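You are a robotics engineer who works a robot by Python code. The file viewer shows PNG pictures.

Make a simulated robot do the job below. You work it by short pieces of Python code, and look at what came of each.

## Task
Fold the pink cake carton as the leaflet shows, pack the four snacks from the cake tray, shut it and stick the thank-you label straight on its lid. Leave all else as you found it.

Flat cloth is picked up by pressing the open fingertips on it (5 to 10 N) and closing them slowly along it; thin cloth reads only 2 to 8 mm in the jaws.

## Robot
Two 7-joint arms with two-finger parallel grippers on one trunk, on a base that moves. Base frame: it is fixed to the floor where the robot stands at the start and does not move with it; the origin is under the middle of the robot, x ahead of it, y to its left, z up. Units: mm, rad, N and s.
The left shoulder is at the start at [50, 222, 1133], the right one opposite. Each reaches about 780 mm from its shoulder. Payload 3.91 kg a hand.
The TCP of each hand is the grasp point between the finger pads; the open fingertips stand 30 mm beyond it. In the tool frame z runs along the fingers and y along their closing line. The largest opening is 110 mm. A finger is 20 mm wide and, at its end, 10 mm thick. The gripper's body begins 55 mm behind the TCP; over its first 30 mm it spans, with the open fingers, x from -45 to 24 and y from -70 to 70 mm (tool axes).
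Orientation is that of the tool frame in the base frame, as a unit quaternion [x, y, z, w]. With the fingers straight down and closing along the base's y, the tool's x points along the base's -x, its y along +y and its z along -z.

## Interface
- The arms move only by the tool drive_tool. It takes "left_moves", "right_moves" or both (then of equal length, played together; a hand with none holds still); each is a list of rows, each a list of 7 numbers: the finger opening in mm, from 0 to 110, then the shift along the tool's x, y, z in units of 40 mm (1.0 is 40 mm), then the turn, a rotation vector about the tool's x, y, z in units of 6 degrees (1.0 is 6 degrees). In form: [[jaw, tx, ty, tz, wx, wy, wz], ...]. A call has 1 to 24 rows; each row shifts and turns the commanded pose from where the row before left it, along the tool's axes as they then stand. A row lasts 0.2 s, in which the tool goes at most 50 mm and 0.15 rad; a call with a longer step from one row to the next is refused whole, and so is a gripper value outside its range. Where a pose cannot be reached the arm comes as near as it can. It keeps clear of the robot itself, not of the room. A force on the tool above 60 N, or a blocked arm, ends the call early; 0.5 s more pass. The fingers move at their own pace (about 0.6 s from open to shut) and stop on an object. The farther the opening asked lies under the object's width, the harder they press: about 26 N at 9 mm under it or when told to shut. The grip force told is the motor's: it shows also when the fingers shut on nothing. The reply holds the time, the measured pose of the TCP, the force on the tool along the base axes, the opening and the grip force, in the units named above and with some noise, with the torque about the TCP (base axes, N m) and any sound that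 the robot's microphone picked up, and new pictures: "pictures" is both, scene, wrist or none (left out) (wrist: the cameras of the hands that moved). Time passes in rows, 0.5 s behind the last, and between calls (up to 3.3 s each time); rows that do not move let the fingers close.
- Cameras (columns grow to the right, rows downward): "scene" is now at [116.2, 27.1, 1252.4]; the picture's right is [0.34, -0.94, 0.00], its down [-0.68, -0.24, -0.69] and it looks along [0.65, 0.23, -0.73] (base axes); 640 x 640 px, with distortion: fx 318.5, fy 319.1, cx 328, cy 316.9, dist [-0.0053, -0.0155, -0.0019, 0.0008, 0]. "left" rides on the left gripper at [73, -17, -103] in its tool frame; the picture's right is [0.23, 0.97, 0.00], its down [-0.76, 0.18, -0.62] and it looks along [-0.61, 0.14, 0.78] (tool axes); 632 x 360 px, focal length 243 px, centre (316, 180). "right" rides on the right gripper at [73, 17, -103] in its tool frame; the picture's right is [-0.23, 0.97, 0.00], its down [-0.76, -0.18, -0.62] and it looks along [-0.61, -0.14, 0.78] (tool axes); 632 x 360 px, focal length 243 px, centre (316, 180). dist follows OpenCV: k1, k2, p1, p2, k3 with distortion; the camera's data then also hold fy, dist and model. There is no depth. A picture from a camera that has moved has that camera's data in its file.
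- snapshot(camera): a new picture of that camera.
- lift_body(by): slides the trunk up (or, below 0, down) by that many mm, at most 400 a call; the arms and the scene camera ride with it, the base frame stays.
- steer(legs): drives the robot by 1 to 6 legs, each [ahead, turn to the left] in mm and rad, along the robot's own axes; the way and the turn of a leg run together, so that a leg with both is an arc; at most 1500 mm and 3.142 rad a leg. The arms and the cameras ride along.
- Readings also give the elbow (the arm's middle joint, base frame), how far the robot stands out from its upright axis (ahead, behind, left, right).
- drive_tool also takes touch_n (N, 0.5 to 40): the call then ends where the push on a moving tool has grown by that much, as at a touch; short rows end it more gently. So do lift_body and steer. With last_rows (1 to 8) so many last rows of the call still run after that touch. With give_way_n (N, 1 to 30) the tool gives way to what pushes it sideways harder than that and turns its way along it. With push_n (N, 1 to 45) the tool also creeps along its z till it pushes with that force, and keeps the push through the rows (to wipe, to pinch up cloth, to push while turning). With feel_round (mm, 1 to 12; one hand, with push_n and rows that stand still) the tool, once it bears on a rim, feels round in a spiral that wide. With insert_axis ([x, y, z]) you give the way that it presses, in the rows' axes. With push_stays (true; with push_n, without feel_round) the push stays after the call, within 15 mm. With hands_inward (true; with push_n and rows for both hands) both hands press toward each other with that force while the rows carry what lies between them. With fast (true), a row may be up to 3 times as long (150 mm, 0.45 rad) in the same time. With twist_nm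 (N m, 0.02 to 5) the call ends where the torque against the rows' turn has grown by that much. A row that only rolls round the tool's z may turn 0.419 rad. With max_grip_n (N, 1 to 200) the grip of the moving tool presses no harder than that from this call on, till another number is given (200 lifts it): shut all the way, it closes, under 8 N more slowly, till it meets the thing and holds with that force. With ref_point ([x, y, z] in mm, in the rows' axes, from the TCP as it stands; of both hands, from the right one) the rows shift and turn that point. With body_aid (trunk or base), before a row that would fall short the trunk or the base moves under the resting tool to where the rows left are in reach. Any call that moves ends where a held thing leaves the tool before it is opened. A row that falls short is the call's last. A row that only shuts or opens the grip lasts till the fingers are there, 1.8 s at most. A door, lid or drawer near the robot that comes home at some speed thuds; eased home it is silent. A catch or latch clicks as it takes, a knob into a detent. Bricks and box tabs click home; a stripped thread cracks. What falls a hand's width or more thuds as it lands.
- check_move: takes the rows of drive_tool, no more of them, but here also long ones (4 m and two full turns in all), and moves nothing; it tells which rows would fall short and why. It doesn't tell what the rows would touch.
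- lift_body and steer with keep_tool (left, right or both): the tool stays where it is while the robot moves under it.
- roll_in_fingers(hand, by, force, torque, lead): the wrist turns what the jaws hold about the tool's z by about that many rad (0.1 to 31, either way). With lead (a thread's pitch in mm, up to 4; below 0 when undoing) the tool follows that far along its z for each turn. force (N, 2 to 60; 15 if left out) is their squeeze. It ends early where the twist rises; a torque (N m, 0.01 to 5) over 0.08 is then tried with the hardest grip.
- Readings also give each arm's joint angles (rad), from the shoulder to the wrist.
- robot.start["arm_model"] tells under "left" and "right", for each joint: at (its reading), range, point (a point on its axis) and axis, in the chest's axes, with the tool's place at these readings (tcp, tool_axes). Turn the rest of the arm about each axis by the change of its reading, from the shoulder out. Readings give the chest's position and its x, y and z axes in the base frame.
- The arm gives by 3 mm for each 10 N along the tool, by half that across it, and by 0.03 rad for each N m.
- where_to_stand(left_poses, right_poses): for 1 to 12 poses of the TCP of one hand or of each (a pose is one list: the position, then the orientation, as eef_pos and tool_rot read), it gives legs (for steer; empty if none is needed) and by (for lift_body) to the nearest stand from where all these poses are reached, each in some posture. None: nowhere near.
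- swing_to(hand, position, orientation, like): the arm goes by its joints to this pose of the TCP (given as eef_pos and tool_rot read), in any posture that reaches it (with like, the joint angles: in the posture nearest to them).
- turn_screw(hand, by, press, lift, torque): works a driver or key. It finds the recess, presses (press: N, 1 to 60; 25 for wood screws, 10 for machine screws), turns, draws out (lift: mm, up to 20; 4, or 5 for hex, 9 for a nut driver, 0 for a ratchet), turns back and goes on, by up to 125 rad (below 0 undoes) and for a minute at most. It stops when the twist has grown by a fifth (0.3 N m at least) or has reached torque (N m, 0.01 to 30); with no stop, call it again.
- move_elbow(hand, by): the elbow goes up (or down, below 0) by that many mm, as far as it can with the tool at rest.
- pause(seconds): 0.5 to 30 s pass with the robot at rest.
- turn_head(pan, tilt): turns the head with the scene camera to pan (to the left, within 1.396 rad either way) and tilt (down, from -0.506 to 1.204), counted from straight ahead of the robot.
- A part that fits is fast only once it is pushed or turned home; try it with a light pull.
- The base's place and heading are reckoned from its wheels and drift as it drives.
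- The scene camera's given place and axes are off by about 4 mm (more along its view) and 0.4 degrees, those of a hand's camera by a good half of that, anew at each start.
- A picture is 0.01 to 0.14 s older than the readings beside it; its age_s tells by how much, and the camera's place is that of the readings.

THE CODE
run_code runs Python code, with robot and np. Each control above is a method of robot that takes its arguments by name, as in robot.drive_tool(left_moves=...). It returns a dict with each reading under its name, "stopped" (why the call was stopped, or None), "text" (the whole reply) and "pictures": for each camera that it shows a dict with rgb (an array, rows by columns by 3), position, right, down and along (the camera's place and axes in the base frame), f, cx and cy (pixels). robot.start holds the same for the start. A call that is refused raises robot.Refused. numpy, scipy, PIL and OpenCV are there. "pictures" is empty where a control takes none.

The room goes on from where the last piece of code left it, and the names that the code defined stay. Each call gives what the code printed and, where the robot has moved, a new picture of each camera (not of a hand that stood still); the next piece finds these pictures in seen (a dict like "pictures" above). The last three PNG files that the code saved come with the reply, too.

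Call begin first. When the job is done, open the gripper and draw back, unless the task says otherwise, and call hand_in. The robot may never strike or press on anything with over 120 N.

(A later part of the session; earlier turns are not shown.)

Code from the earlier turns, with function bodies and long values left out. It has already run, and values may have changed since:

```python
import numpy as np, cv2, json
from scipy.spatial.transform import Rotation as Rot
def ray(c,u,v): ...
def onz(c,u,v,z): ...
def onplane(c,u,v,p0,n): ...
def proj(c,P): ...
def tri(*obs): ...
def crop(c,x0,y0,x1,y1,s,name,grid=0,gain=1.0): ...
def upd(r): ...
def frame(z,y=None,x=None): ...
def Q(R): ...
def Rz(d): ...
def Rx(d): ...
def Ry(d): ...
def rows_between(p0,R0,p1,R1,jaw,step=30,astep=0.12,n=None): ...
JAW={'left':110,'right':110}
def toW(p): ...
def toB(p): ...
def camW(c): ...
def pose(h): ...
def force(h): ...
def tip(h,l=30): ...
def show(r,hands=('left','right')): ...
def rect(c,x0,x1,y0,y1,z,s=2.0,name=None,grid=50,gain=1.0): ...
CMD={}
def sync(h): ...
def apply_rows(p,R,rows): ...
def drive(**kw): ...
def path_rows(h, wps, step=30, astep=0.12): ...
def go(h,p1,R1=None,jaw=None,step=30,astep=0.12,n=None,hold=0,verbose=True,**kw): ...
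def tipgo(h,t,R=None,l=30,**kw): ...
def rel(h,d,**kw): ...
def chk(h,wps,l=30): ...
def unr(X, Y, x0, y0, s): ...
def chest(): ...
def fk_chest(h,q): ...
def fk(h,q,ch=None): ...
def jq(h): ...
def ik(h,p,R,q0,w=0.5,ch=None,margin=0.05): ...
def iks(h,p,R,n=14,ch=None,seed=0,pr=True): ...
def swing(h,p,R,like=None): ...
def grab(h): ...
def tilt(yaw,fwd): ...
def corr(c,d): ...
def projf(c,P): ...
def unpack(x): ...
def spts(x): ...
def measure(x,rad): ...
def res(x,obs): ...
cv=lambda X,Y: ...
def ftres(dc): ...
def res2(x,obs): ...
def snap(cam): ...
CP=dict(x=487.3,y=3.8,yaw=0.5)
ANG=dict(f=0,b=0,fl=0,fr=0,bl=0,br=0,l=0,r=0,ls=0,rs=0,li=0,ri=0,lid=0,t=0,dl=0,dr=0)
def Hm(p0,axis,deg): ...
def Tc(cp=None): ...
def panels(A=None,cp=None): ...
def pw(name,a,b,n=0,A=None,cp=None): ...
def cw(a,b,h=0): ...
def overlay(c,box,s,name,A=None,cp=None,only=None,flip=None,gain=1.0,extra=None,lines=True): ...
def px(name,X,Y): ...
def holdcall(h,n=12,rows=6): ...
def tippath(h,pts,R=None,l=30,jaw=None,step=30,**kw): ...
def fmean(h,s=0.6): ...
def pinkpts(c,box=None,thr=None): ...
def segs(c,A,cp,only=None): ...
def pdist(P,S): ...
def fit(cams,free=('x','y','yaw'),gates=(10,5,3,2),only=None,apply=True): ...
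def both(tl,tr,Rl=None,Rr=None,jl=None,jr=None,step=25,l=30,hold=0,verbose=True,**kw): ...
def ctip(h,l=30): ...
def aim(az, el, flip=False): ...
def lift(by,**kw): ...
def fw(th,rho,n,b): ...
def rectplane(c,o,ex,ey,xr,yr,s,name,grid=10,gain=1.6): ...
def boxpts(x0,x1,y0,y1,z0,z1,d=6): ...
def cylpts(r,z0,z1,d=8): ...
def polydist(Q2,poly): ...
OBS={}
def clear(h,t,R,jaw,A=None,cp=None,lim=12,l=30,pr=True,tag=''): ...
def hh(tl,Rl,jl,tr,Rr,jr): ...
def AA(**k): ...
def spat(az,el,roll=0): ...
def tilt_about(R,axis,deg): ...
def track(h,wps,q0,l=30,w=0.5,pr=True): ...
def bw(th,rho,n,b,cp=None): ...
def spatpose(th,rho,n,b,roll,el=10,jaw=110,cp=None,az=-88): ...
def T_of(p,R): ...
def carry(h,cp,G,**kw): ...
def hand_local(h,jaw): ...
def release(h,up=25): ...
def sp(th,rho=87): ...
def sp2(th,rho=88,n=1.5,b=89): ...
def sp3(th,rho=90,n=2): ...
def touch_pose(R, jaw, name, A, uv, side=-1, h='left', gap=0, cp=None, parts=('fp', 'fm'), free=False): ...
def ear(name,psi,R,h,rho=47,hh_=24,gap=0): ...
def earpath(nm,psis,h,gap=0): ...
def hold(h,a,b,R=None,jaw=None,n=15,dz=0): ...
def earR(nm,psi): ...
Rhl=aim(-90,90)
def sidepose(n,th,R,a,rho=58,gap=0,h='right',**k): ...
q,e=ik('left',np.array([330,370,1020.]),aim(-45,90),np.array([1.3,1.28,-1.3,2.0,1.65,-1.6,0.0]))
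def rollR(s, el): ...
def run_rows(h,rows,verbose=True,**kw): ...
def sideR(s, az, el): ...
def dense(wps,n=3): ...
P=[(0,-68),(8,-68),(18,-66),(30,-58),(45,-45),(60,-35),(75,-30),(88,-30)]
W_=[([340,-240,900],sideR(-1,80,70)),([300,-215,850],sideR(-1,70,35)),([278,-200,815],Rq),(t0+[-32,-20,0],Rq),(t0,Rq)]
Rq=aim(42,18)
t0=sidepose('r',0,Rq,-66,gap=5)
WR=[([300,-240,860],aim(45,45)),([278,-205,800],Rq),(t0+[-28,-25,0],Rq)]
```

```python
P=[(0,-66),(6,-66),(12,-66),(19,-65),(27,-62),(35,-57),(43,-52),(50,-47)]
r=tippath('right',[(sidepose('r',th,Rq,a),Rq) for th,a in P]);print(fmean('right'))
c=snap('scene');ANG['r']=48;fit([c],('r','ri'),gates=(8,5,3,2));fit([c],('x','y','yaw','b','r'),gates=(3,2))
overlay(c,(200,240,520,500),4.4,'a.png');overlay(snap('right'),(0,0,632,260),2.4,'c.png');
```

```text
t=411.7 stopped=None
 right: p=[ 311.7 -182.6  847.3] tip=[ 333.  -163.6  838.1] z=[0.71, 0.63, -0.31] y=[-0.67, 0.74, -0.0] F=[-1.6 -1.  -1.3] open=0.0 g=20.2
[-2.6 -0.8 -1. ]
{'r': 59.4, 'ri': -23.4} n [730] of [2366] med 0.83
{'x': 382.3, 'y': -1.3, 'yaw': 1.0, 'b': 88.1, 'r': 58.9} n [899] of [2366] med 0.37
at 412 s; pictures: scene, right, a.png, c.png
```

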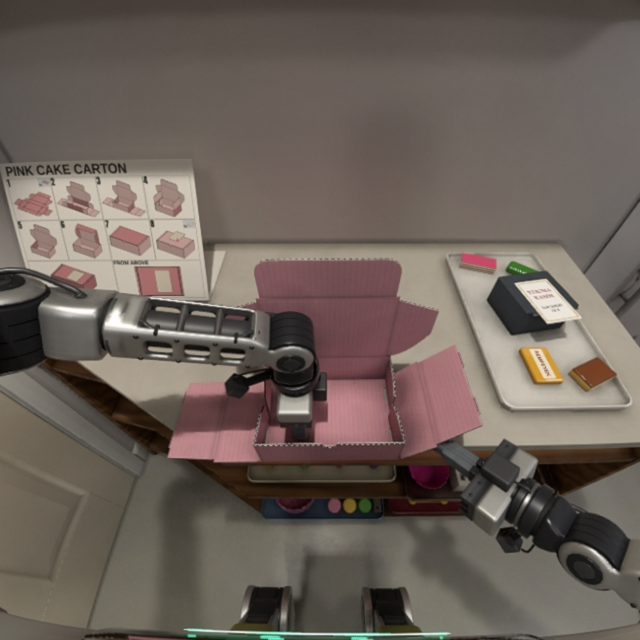

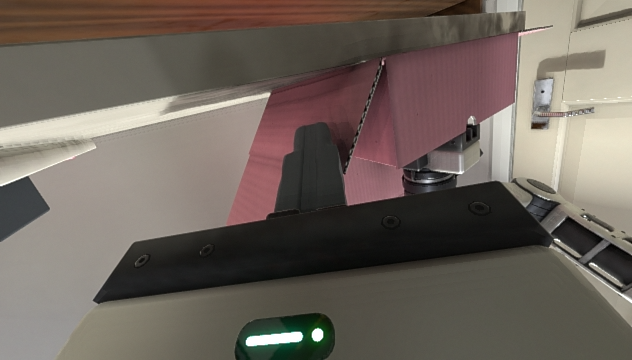

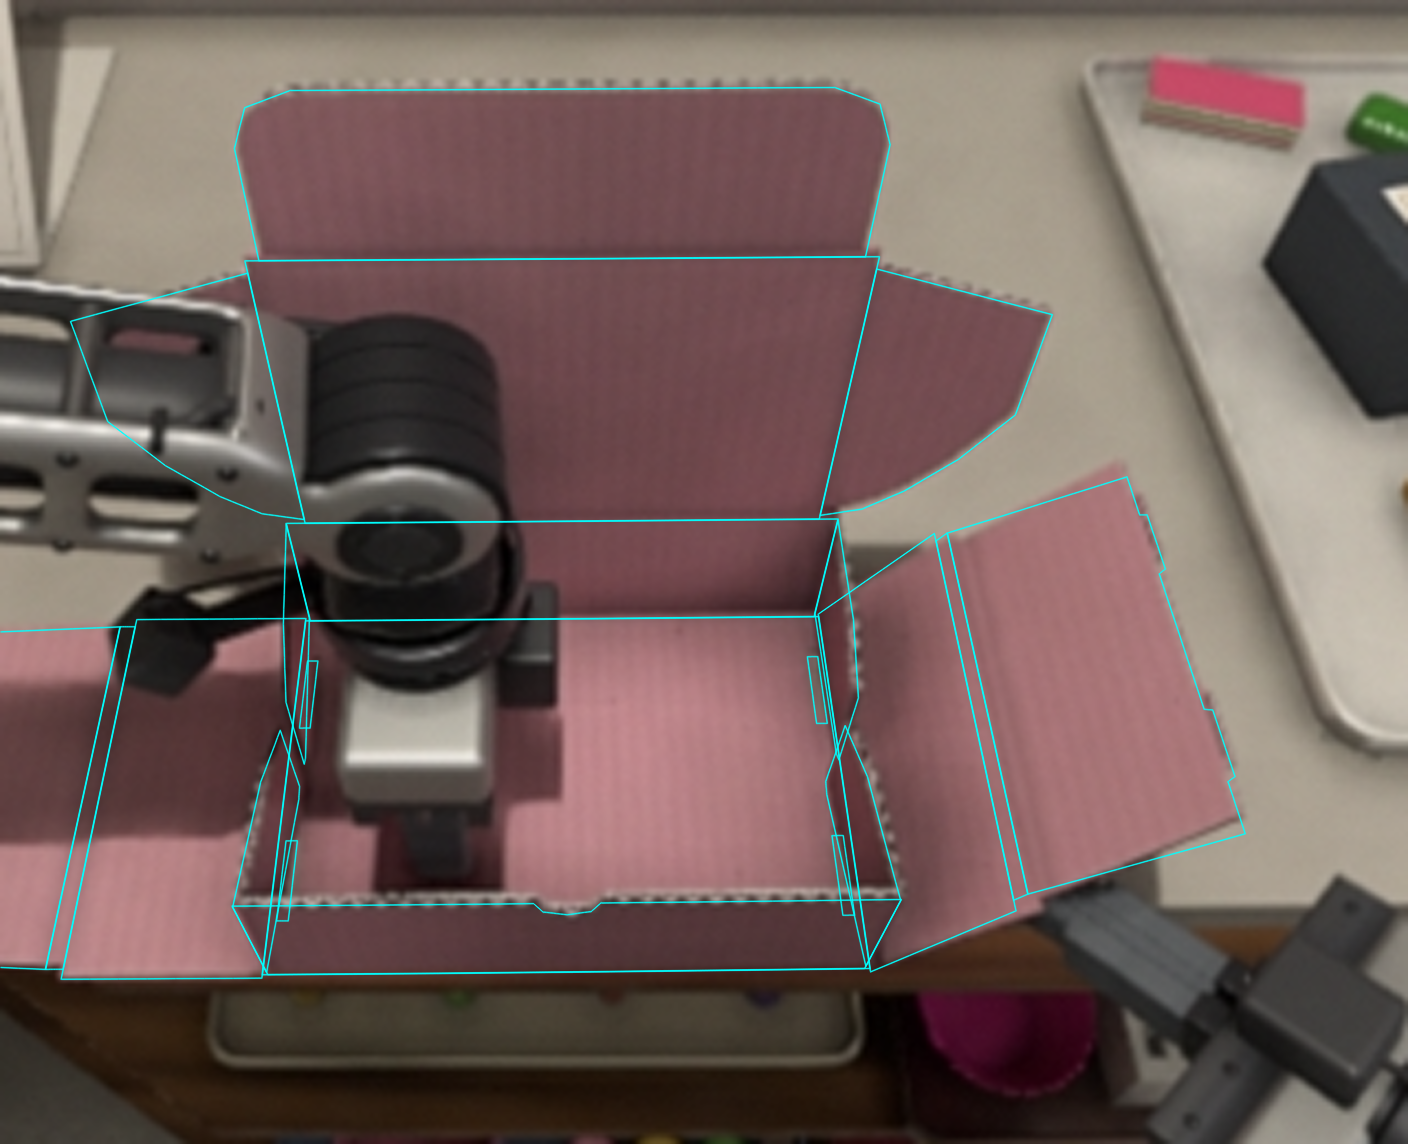

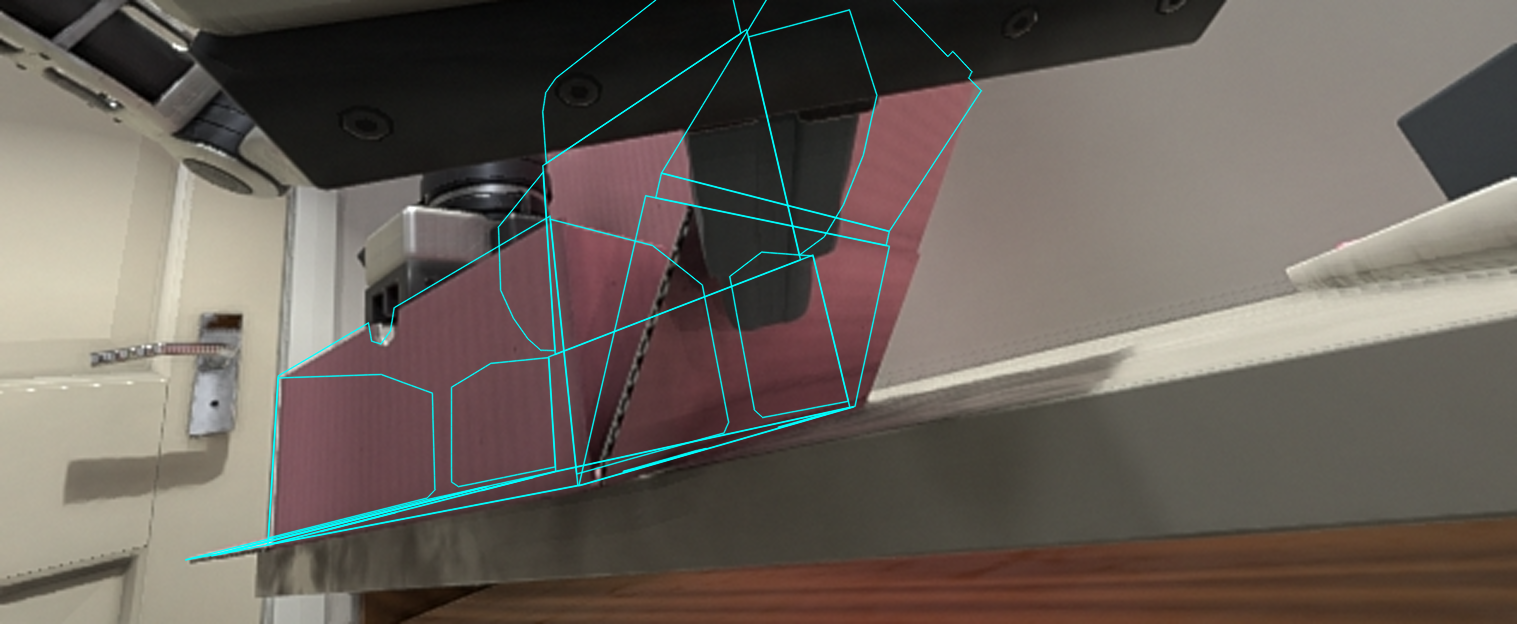

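```python
ANG.update(r=49,ri=0)
def Hm(p0,axis,deg):
    R=Rot.from_rotvec(np.array(axis,float)*np.radians(deg)).as_matrix();T=np.eye(4);T[:3,:3]=R;p0=np.array([*p0,HZ]);T[:3,3]=p0-R@p0;return T
HZ=1.3
fit([c],('x','y','yaw','b','f'),gates=(3,2))
r=tippath('right',[(sidepose('r',th,Rq,-49),Rq) for th in(56,62,68,74,80,84)],touch_n=6);print(fmean('right'))
c=snap('scene');ANG['r']=83;fit([c],('r',),gates=(8,5,3,2))
overlay(c,(200,240,520,500),4.4,'a.png');overlay(snap('right'),(0,0,632,260),2.4,'c.png');
```

```text
{'x': 383.4, 'y': -0.1, 'yaw': 1.3, 'b': 89.0, 'f': 89.5} n [923] of [2366] med 0.39
t=414.2 stopped=None
 right: p=[ 317.3 -153.   868.6] tip=[ 338.5 -133.9  859.4] z=[0.71, 0.64, -0.31] y=[-0.67, 0.74, -0.0] F=[ 0.5 -1.1 -2. ] open=0.0 g=20.6
[ 1.  -1.3 -0.1]
{'r': 84.7} n [881] of [2325] med 0.35
at 415 s; pictures: scene, right, a.png, c.png
```

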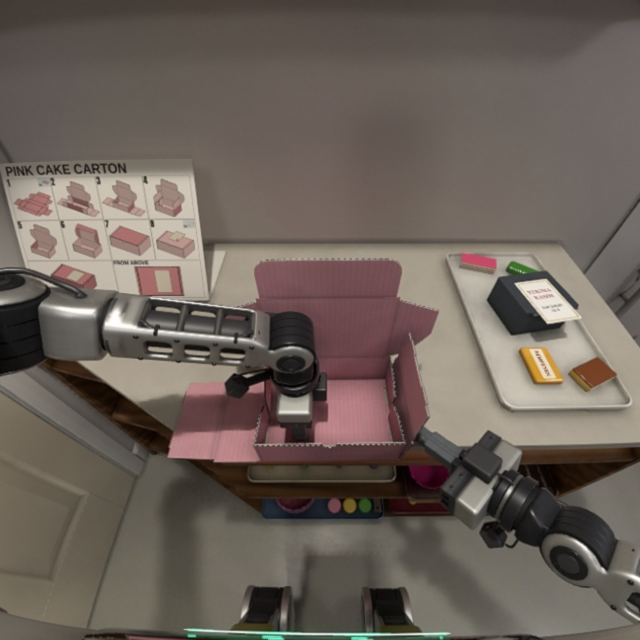

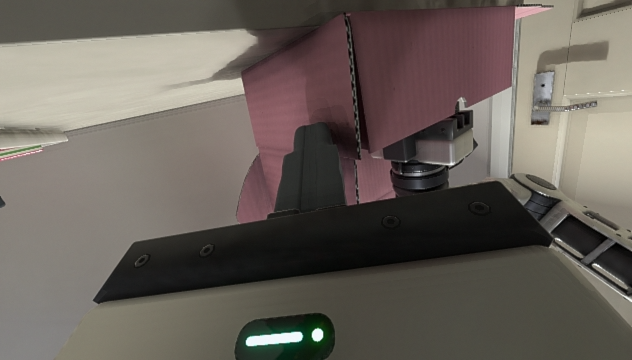

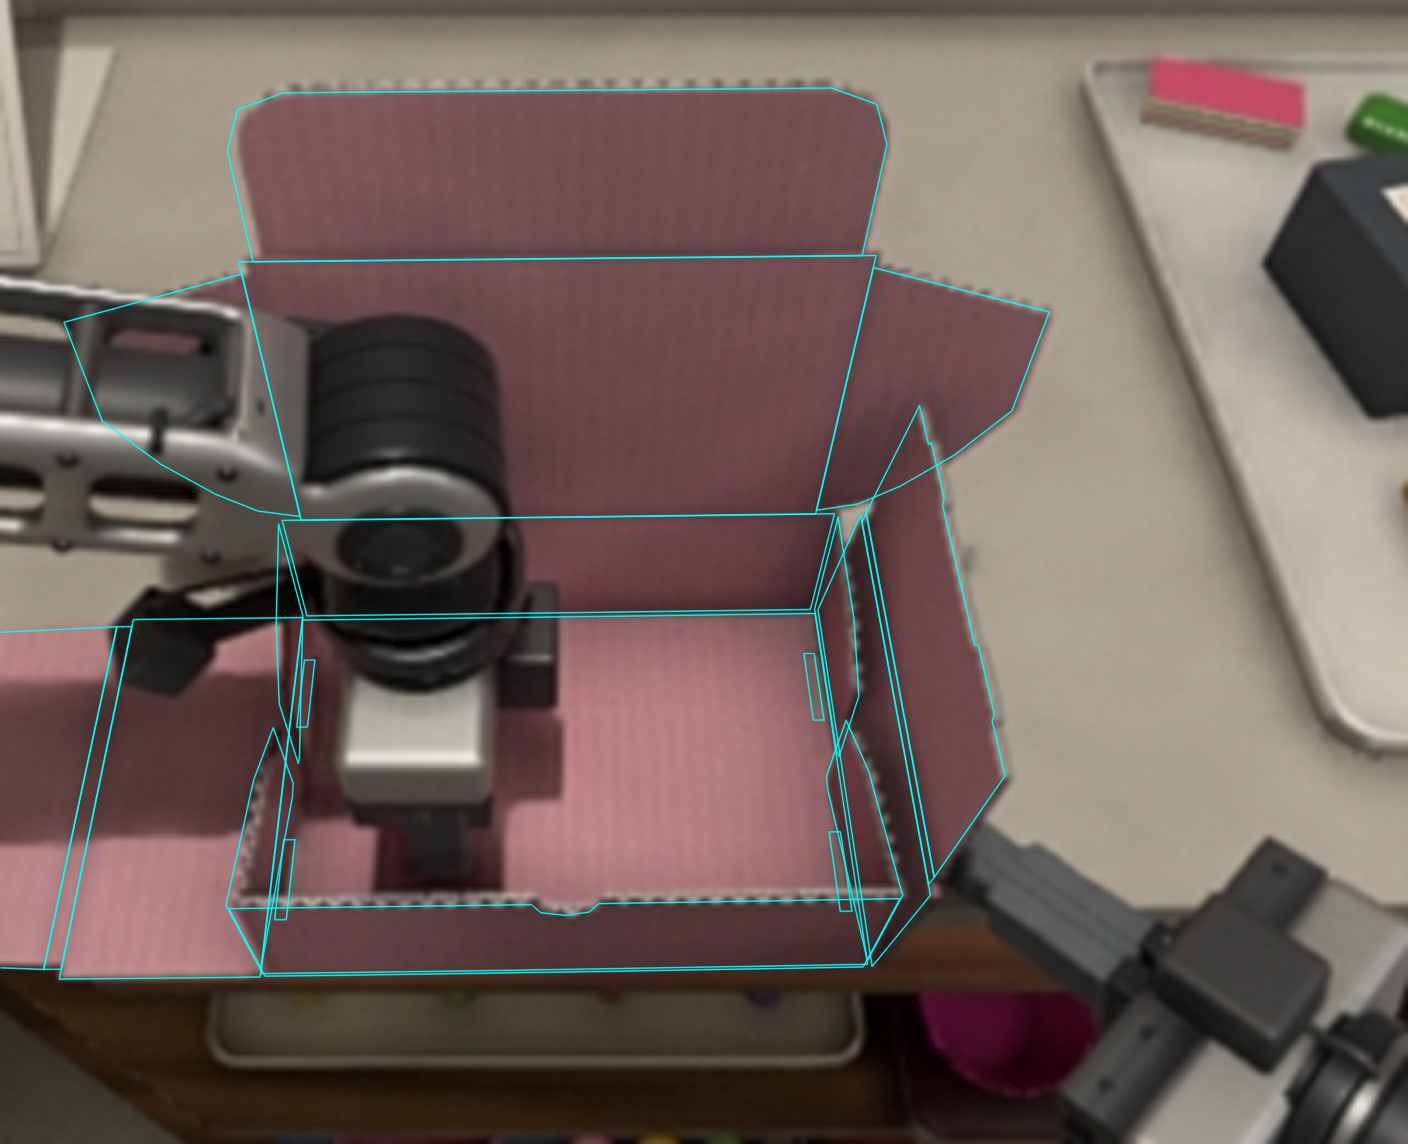

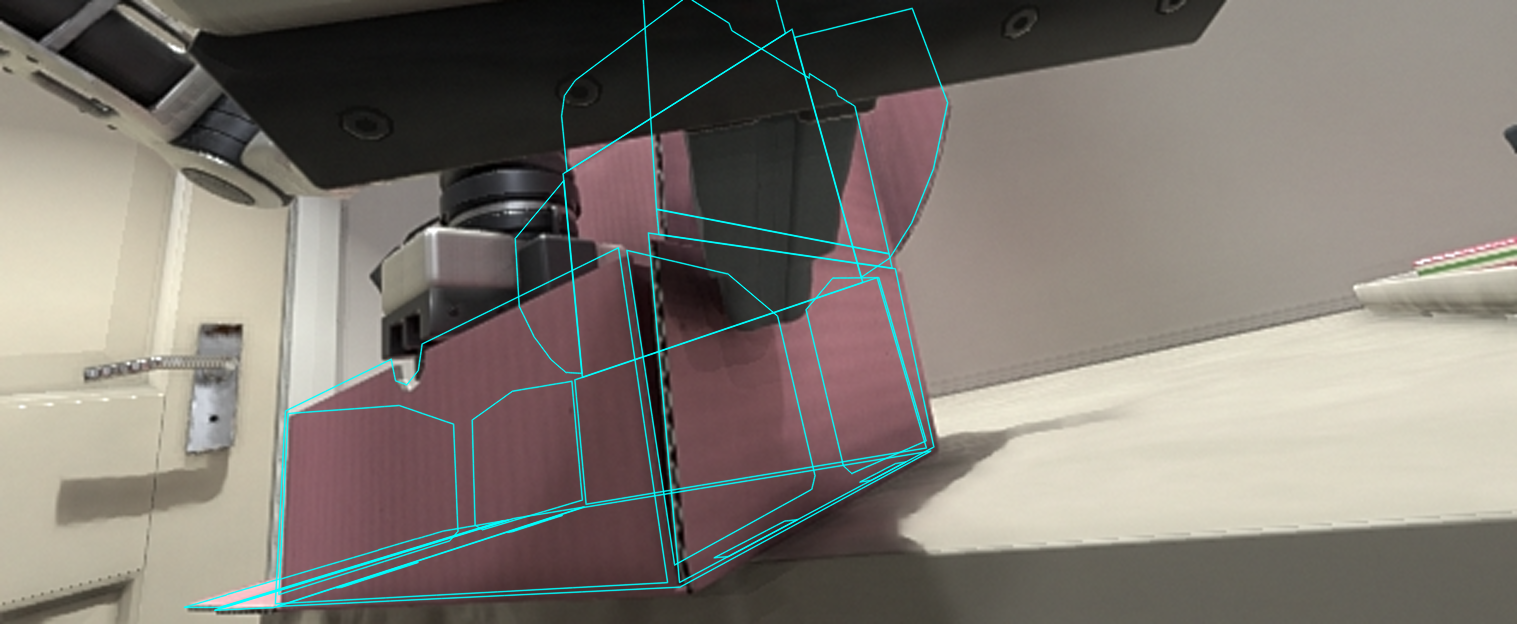

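```python
HZ=0
r=tippath('right',[(sidepose('r',th,Rq,-49),Rq) for th in(75,62,50,40)],verbose=False)
r=tippath('right',[([300,-205,830],Rq),([290,-250,850],aim(45,40)),([330,-290,900],aim(60,70)),([350,-300,960],aim(90,90))]);print(jq('right').tolist())
release('left',30)
r=tippath('left',[([381,50,930],aim(-90,90)),([360,250,940],aim(-80,90),0)],verbose=False)
c=snap('scene');ANG['r']=54;fit([c],('r',),gates=(8,5,3,2));fit([c],('x','y','yaw','b','f','r'),gates=(4,3,2))
overlay(c,(160,240,500,500),4.2,'a.png');
```

```text
t=419.9 stopped=None
 right: p=[ 348.6 -298.5  990.6] tip=[ 348.6 -298.6  960.6] z=[-0.0, -0.0, -1.0] y=[-1.0, -0.0, 0.0] F=[-0.5 -0.4 -0.1] open=0.0 g=20.5
[-0.553, 2.358, 0.099, 2.243, 1.843, -0.744, -0.747]
{'r': 48.7} n [1008] of [2269] med 0.7
{'x': 382.9, 'y': -1.9, 'yaw': 1.1, 'b': 88.3, 'f': 90.0, 'r': 50.4} n [1049] of [2269] med 0.38
at 424 s; pictures: scene, right, left, a.png
```

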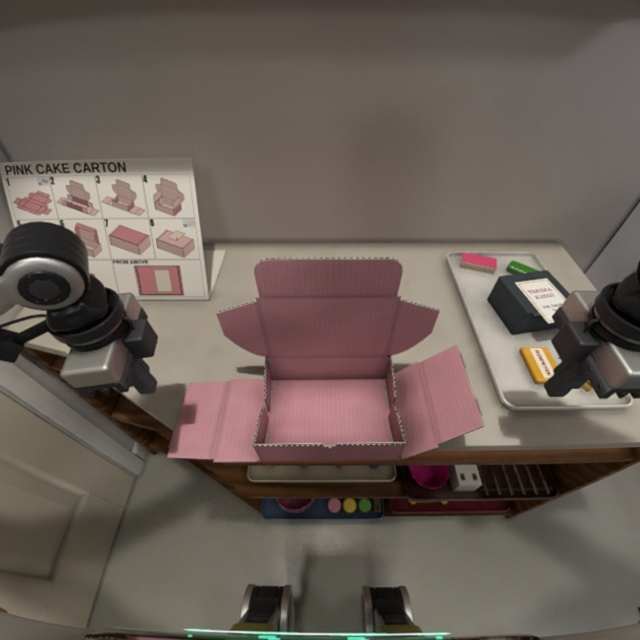

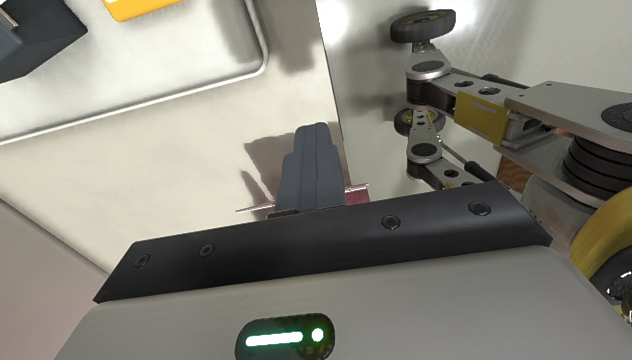

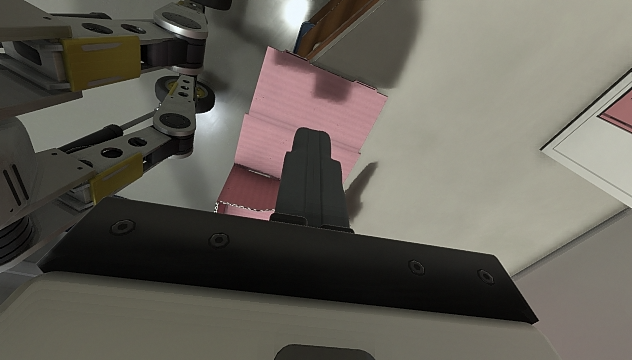

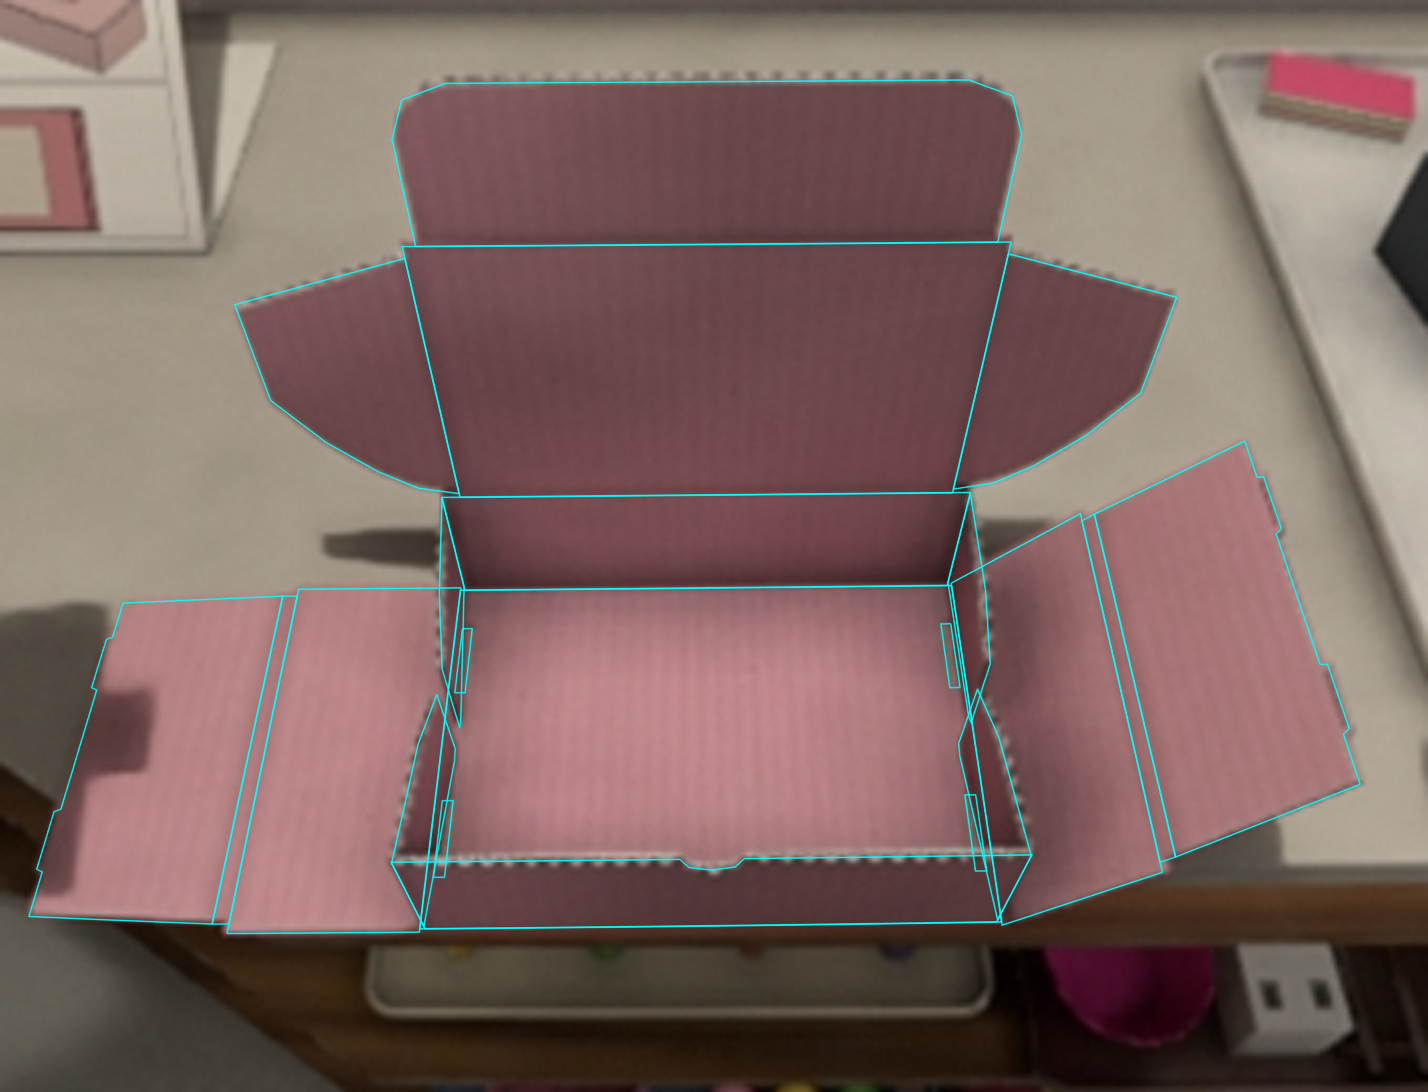

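```python
r=tipgo('right',[330,-370,1010],aim(70,90))
q,e=ik('right',np.array([330,-370,1040.]),aim(70,90),np.array([1.3,1.5,-1.3,2.2,1.55,-1.55,-0.4]));print(q.round(2).tolist(),e)
r=swing('right',np.array([330,-370,1040.]),aim(70,90),q);print(jq('right').tolist())
Rq=sideR(1,78,14)
def lp(th,a,rho,gap=0):
    A=AA(l=th);T,_=panels(A)['l'];n=-T[:3,2];L=np.vstack([hand_local('left',0)[k] for k in('fp','fm')])-[0,0,30]
    t0=(T@[a,111.5+rho,0,1])[:3];q=(L@Rq.T+t0-T[:3,3])@T[:3,:3];m=(q[:,0]>-72)&(q[:,1]<263)
    return t0+n*(1.35+gap+q[m,2].max())
PL=[(0,-63,80),(8,-63,80),(16,-63,80),(25,-62,79),(35,-60,76),(47,-58,70),(60,-56,62),(72,-56,58),(84,-56,58)]
for th,a,rho in PL:
    t_=lp(th,a,rho);clear('left',t_,Rq,0,AA(l=th),tag=f'{th} {t_}')
t0=lp(0,-63,80,gap=5)
WL=[([350,290,930],rollR(1,85)),([320,310,860],sideR(1,85,40)),([300,300,815],Rq),(t0+[-18,90,12],Rq),(t0,Rq)]
for t_,R_ in dense(WL,2): clear('left',t_,R_,0)
chk('left',WL+[(lp(*p_),Rq) for p_ in PL[2::3]])
_=track('left',dense(WL+[(lp(*p_),Rq) for p_ in PL[2::3]],2),jq('left'))
```

```text
t=424.9 stopped=None
 right: p=[ 329.6 -368.9 1038.9] tip=[ 329.6 -368.8 1008.9] z=[0.0, 0.01, -1.0] y=[-0.94, 0.34, 0.0] F=[-0.1 -0.6  0.3] open=0.0 g=20.6
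[1.32, 1.61, -1.28, 2.22, 1.6, -1.59, -0.61] 0.00045837550563920733
t=428.0 stopped=None
 right: p=[ 330.7 -370.6 1038.2] tip=[ 330.7 -370.6 1008.2] z=[0.0, 0.0, -1.0] y=[-0.94, 0.34, 0.0] F=[-0.8 -0.4 -0.7] open=0.0 g=20.0
[0.997, 1.607, -0.955, 2.211, 1.613, -1.592, -0.611]
0 [316.3 188.4 768.9] fm-li:0 body-table:-39 body-li:4
8 [316.3 190.7 790.5] fm-l:11 fm-ls:11 fm-li:0 body-table:-17 body-li:7
16 [316.3 189.2 809.8] fm-l:5 fm-ls:3 fm-li:0 body-table:2 body-li:10
25 [317.4 185.1 823.9] fp-l:11 fp-ls:10 fp-li:10 fm-l:5 fm-ls:0 fm-li:0
35 [319.5 177.4 835.3] fp-l:10 fp-ls:9 fp-li:11 fm-l:4 fm-ls:0 fm-li:1
47 [321.8 164.3 844.9] fp-l:9 fp-ls:10 fm-l:0 fm-ls:0 fm-li:3
60 [324.1 148.1 850. ] fp-l:7 fm-l:0 fm-ls:3 fm-li:8
72 [324.3 134.5 853.9] fp-l:5 fm-l:0 fm-ls:6 fm-li:11
84 [324.6 121.2 858.3] fp-l:4 fm-f:12 fm-fl:10 fm-l:0 fm-ls:5 fm-li:11
 
 
 
 
 
 
 
 fm-li:10 body-table:-38
 fm-li:4 body-table:-44 body-li:2
every row is in reach
[350 290 930] [1.4, 1.37, -1.65, 2.21, 1.46, -1.33, 0.84] err 0.0 elbow [ 149.4  509.8 1202.5]
[335. 300. 895.] [1.29, 1.56, -1.75, 2.05, 1.83, -0.94, 0.33] err 0.0 elbow [  93.   519.6 1207.3]
[320. 310. 860.] [1.09, 1.53, -1.85, 1.74, 2.57, -0.88, -0.46] err 0.0 elbow [  97.4  518.8 1197.5]
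[310. 305. 838.] [0.13, 1.41, -0.98, 1.55, 2.81, -1.01, -0.74] err 0.0 elbow [  90.7  513.2 1154.5]
[300. 300. 815.] [-0.14, 1.16, -0.66, 1.32, 2.81, -1.25, -0.82] err 0.0 elbow [  68.6  490.8 1087.3]
[299. 289. 795.] [-0.11, 1.1, -0.68, 1.27, 2.77, -1.24, -0.82] err 0.0 elbow [  70.1  481.6 1070. ]
[298. 278. 776.] [-0.08, 1.03, -0.71, 1.21, 2.74, -1.24, -0.84] err 0.0 elbow [  72.7  471.4 1053.2]
[307. 233. 770.] [-0.06, 0.99, -0.74, 1.3, 2.7, -1.12, -0.8] err 0.0 elbow [  74.8  462.9 1041.1]
[316. 188. 764.] [-0.03, 0.92, -0.78, 1.36, 2.65, -1.0, -0.76] err 0.0 elbow [  79.9  450.9 1025.9]
[316. 189. 787.] [-0.06, 0.99, -0.76, 1.47, 2.67, -0.96, -0.73] err 0.0 elbow [  76.1  463.4 1041.7]
[316. 189. 810.] [-0.08, 1.06, -0.74, 1.57, 2.69, -0.92, -0.7] err 0.0 elbow [  73.5  474.6 1058.2]
[319. 177. 827.] [-0.08, 1.09, -0.74, 1.65, 2.69, -0.86, -0.66] err 0.0 elbow [  74.4  479.4 1066.1]
[322. 164. 845.] [-0.07, 1.11, -0.74, 1.74, 2.69, -0.8, -0.62] err 0.0 elbow [  76.3  483.5 1073.4]
[323. 143. 852.] [-0.04, 1.1, -0.77, 1.79, 2.65, -0.73, -0.57] err 0.0 elbow [  79.8  481.  1069. ]
[325. 121. 858.] [-0.0, 1.08, -0.81, 1.84, 2.61, -0.66, -0.52] err 0.0 elbow [  84.6  477.8 1063.9]
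at 428 s; pictures: scene, right
```

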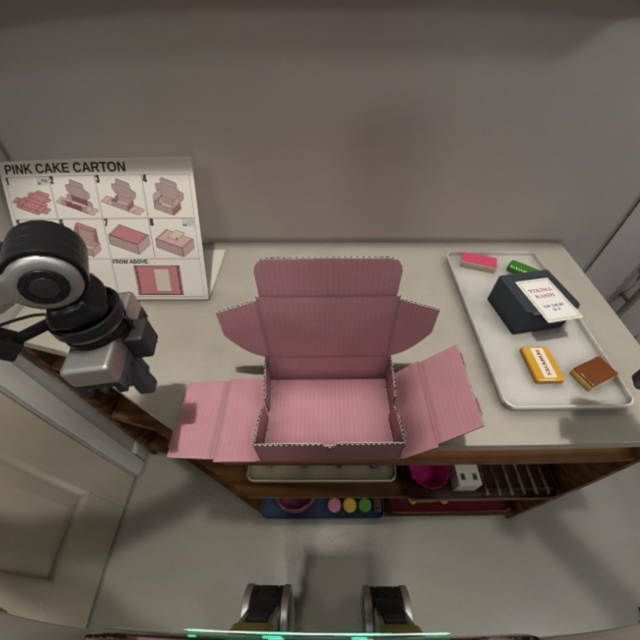

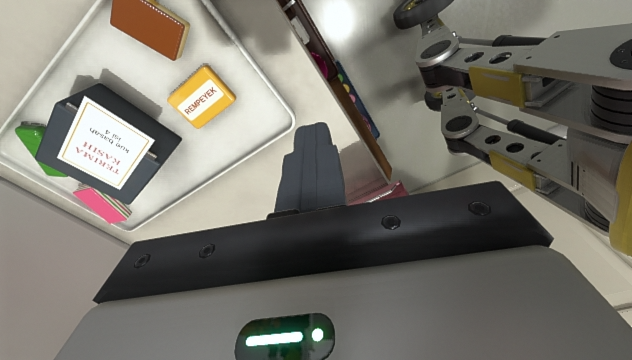

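```python
import inspect
def clear(h,t,R,jaw,A=None,cp=None,lim=12,l=30,pr=True,tag=''):
    p=np.array(t,float)-l*R[:,2];out=[];PP=panels(A,cp)
    for n,L in hand_local(h,jaw).items():
        Wp=L@R.T+p
        dh=np.maximum(0,np.maximum(329-Wp[:,0],(Wp[:,1]-212-(Wp[:,0]-329)*1.79)/2.05));dz=Wp[:,2]-800
        d=np.where(dh>0,np.hypot(dh,np.maximum(dz,0)),dz).min()
        if d<lim: out.append((n,'table',d))
        for k,(lo,hi) in OBS.items():
            d=np.linalg.norm(np.maximum(0,np.maximum(np.array(lo)-Wp,Wp-np.array(hi))),axis=1).min()
            if d<lim+10: out.append((n,k,d))
        for k,(T,poly) in PP.items():
            if k.startswith('slot'): continue
            q=(Wp-T[:3,3])@T[:3,:3];m=abs(q[:,2])<lim+2
            if not m.any(): continue
            q=q[m];pd=polydist(q[:,:2],poly);d=np.hypot(pd,q[:,2]).min()-1.2
            ins=pd==0
            if ins.any() and q[ins,2].min()<0<q[ins,2].max(): d=-1.2-min(-q[ins,2].min(),q[ins,2].max())
            if d<lim: out.append((n,k,d))
    if pr: print(tag,' '.join(f'{a}-{b}:{d:.0f}' for a,b,d in out))
    return out
Rhr=aim(90+CP['yaw'],90)
WH=[([375,-220,980],Rhr,60),(cw(0,-46,150),Rhr,60),(cw(0,-46,50),Rhr,60)]
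for t_,R_ in dense([w[:2] for w in WH],2): clear('right',t_,R_,60)
r=tippath('right',WH,verbose=False)
r=hold('right',0,-46,R=Rhr,jaw=60,n=15)
t0=lp(0,-66,80,gap=5)
WL=[([350,290,930],rollR(1,85)),([320,310,860],sideR(1,85,40)),([298,300,815],Rq),(t0+[-18,90,12],Rq)]
clear('left',t0,Rq,0)
r=tippath('left',WL,verbose=False)
r=tipgo('left',t0,Rq,step=10,touch_n=3);print(jq('left').tolist())
overlay(snap('left'),(0,0,632,260),2.4,'c.png');
```

```text
t=434.1 stopped=None
 right: p=[383.4 -47.8 832.8] tip=[383.5 -47.9 802.8] z=[0.0, -0.0, -1.0] y=[-1.0, -0.02, -0.0] F=[-1.8 -3.7 14.6] open=60.6 g=0.1
 fp-table:6 fm-table:5 fm-li:4 body-li:2
t=444.7 stopped=None
 left: p=[305.4 217.  772.8] tip=[311.4 188.6 765.5] z=[0.2, -0.95, -0.24] y=[-0.05, 0.24, -0.97] F=[-0.5 -0.6  0. ] open=0.1 g=20.5
[-0.166, 0.829, -0.518, 1.382, 2.428, -1.065, -0.63]
at 445 s; pictures: scene, right, left, c.png
```

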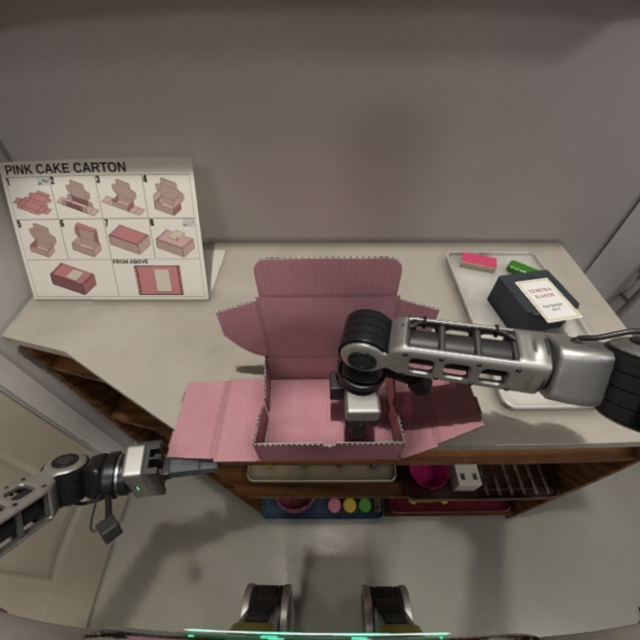

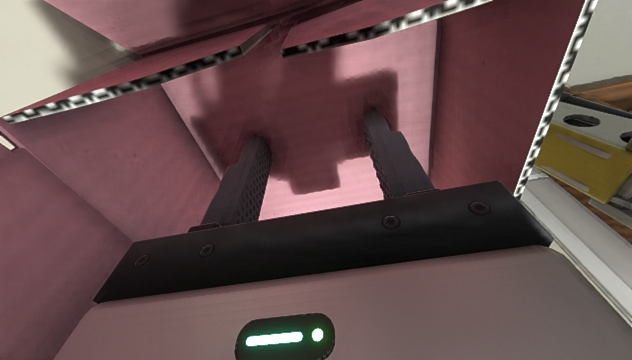

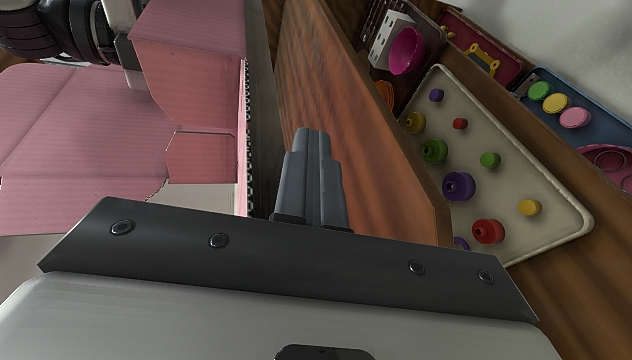

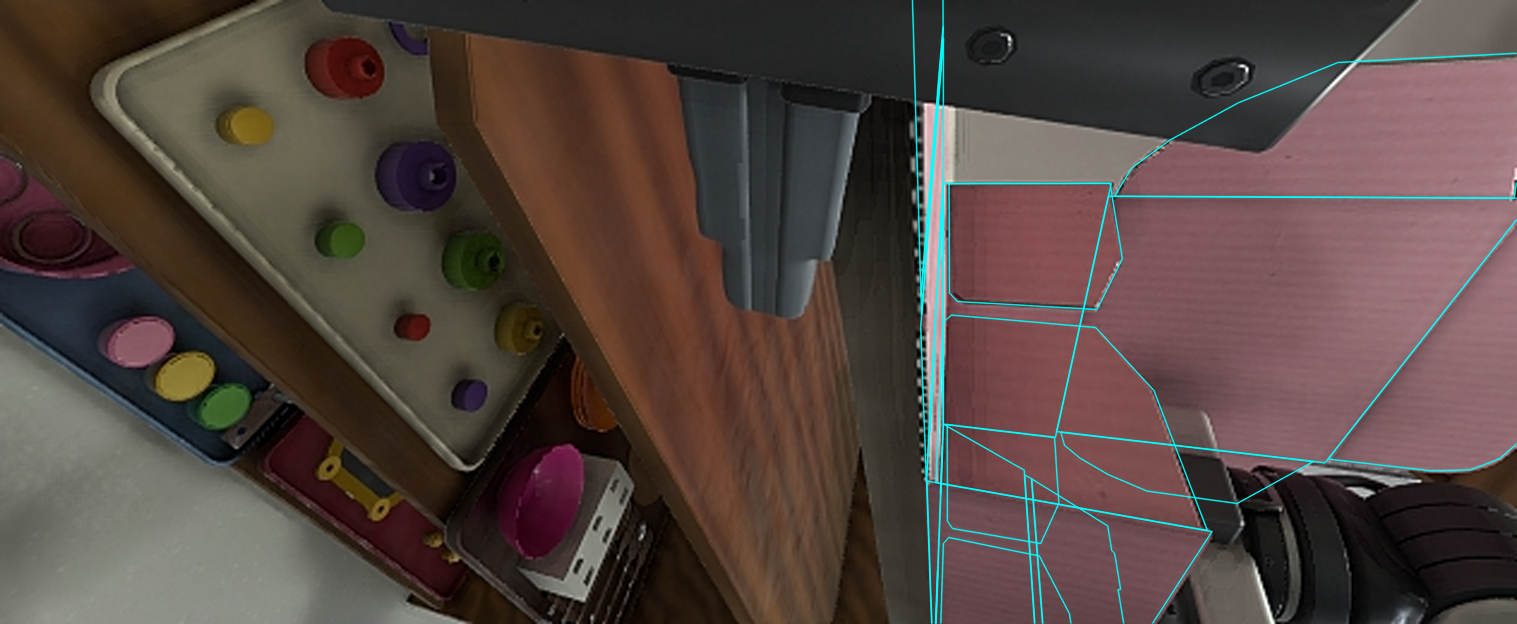

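```python
import inspect
print(CP,ANG)
print(tip('left'),tip('right'))
c=snap('scene')
from PIL import Image
Image.fromarray(c['rgb']).resize((1280,1280),Image.LANCZOS).save('s.png')
```

```text
{'x': 382.91074000541073, 'y': -1.8911290954642739, 'yaw': 1.0777851468102375} {'f': 89.9821968674581, 'b': 88.3451600150245, 'fl': 94, 'fr': 95, 'bl': 95, 'br': 90, 'l': 0, 'r': 50.374514615855894, 'ls': 0, 'rs': 0, 'li': 0, 'ri': 0, 'lid': 0, 't': 0, 'dl': 0, 'dr': 0}
[311.4 188.6 765.5] [383.6 -47.6 802.8]
at 445 s; pictures: s.png
```

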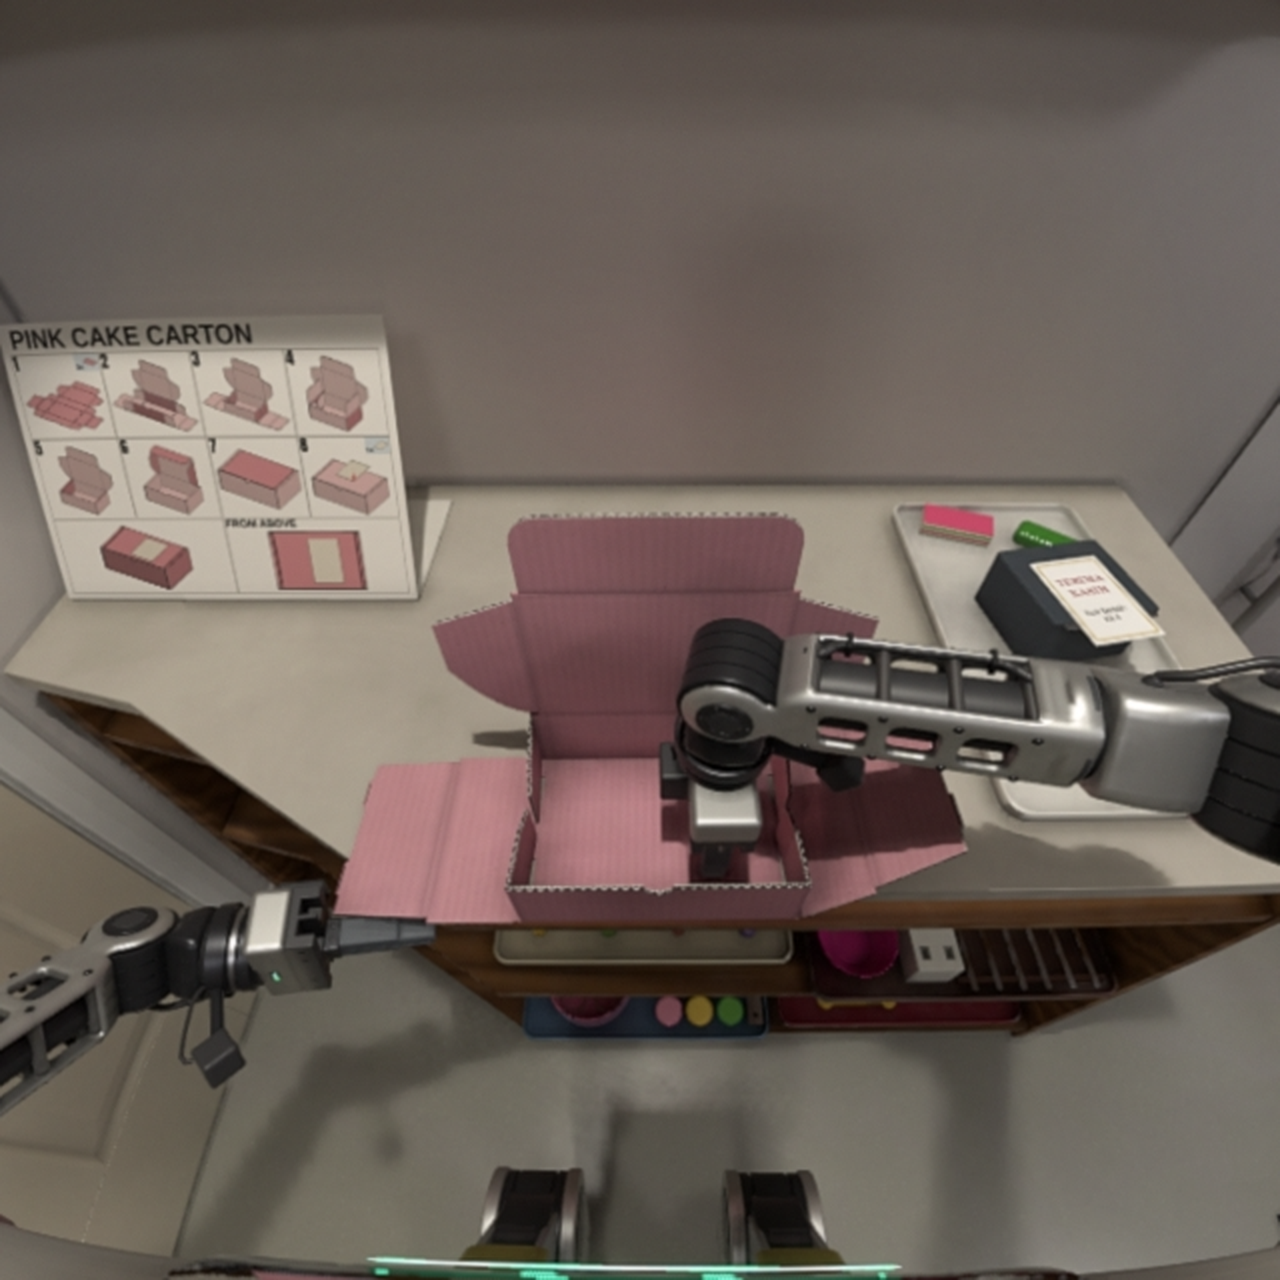

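```python
print(PL); print(WL if 'WL' in globals() else None)
print(Rq, CMD['left'][0], JAW)
for th,a,rho in [(0,-66,80),(8,-65,80),(16,-63,80),(25,-62,79),(35,-60,76),(47,-58,70),(60,-56,62),(72,-56,58),(84,-56,58)]:
    p=lp(th,a,rho); print(th,p.round(1),end=' ')
    clear('left',p,Rq,0,A=AA(l=th))
print(OBS)
overlay(c,(130,240,500,480),3,'o.png')
```

```text
[(0, -63, 80), (8, -63, 80), (16, -63, 80), (25, -62, 79), (35, -60, 76), (47, -58, 70), (60, -56, 62), (72, -56, 58), (84, -56, 58)]
[([350, 290, 930], array([[-1. ,  0. ,  0. ],
       [ 0. ,  1. , -0.1],
       [ 0. , -0.1, -1. ]])), ([320, 310, 860], array([[-1. , -0.1,  0.1],
       [-0.1,  0.6, -0.8],
       [ 0. , -0.8, -0.6]])), ([298, 300, 815], array([[-1. , -0.1,  0.2],
       [-0.2,  0.2, -0.9],
       [ 0. , -1. , -0.2]])), (array([295.3, 278.3, 775.9]), array([[-1. , -0.1,  0.2],
       [-0.2,  0.2, -0.9],
       [ 0. , -1. , -0.2]]))]
[[-1.  -0.1  0.2]
 [-0.2  0.2 -0.9]
 [ 0.  -1.  -0.2]] [306.8 216.9 771.6] {'left': 0.0, 'right': 60.0}
0 [313.3 188.3 768.9]  fp-table:6 fm-table:5 fm-li:0 body-li:4
8 [314.3 190.6 790.6]  fp-table:5 fm-table:4 fm-l:11 fm-ls:10 fm-li:0 body-li:7
16 [316.3 189.2 809.8]  fp-table:3 fm-table:10 fm-l:5 fm-ls:3 fm-li:0 body-li:10
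25 [317.4 185.1 823.9]  fp-l:11 fp-ls:10 fp-li:10 fm-l:5 fm-ls:0 fm-li:0
35 [319.5 177.4 835.3]  fp-l:10 fp-ls:9 fp-li:11 fm-l:4 fm-ls:0 fm-li:1
47 [321.8 164.3 844.9]  fp-l:9 fp-ls:10 fm-l:0 fm-ls:0 fm-li:3
60 [324.1 148.1 850. ]  fp-l:7 fm-l:0 fm-ls:3 fm-li:8
72 [324.3 134.5 853.9]  fp-l:5 fm-l:0 fm-ls:6 fm-li:11
84 [324.6 121.2 858.3]  fp-l:4 fm-f:12 fm-fl:10 fm-l:0 fm-ls:5 fm-li:11
{'disp': ([520, -510, 800], [690, -375, 900]), 'tray': ([390, -560, 800], [860, -305, 822]), 'leaf': ([655, 275, 800], [860, 720, 1100]), 'wall': ([880, -900, 0], [990, 900, 2000])}
at 445 s; pictures: o.png
```

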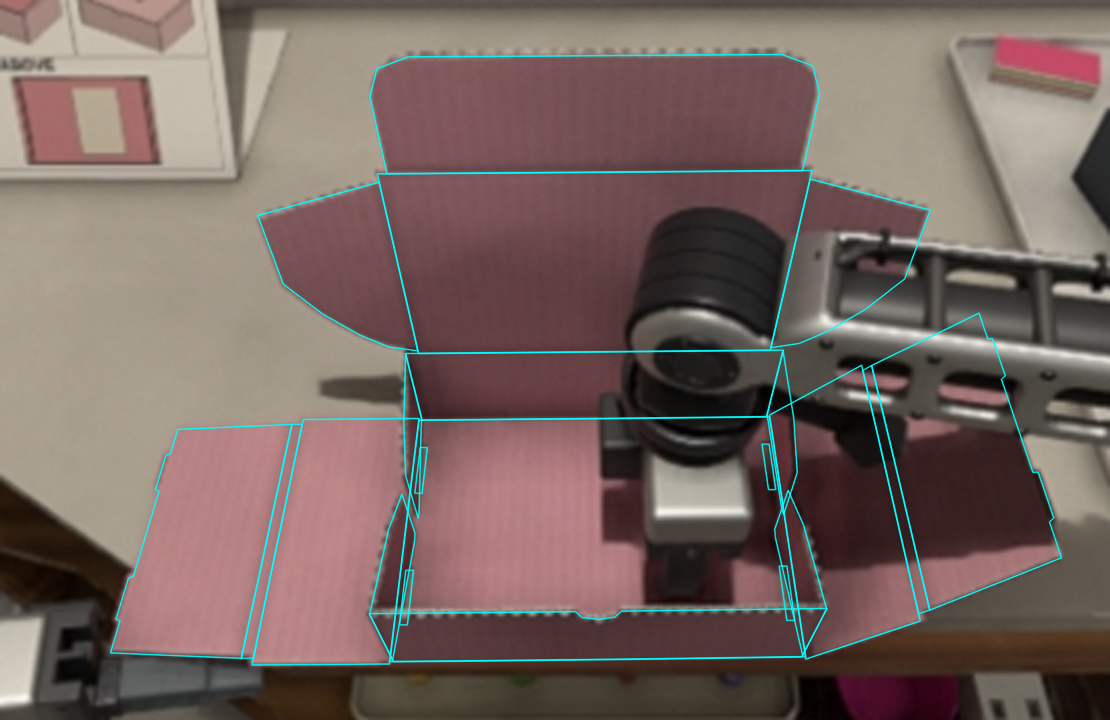

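```python
PL2=[(0,-66,80),(8,-66,80),(16,-65,80),(25,-62,79),(35,-60,76),(47,-58,70),(58,-56,62)]
r=tippath('left',[(lp(*p),Rq) for p in PL2],step=8)
ANG['l']=58
c=snap('scene');overlay(c,(150,240,400,480),4,'o.png')
crop(c,150,240,400,480,4,'c.png')
```

```text
t=448.4 stopped=None
 left: p=[317.6 179.4 856.6] tip=[323.6 150.9 849.3] z=[0.2, -0.95, -0.24] y=[-0.05, 0.24, -0.97] F=[-0.5  2.3  0.6] open=0.1 g=20.1
at 448 s; pictures: scene, left, o.png, c.png
```

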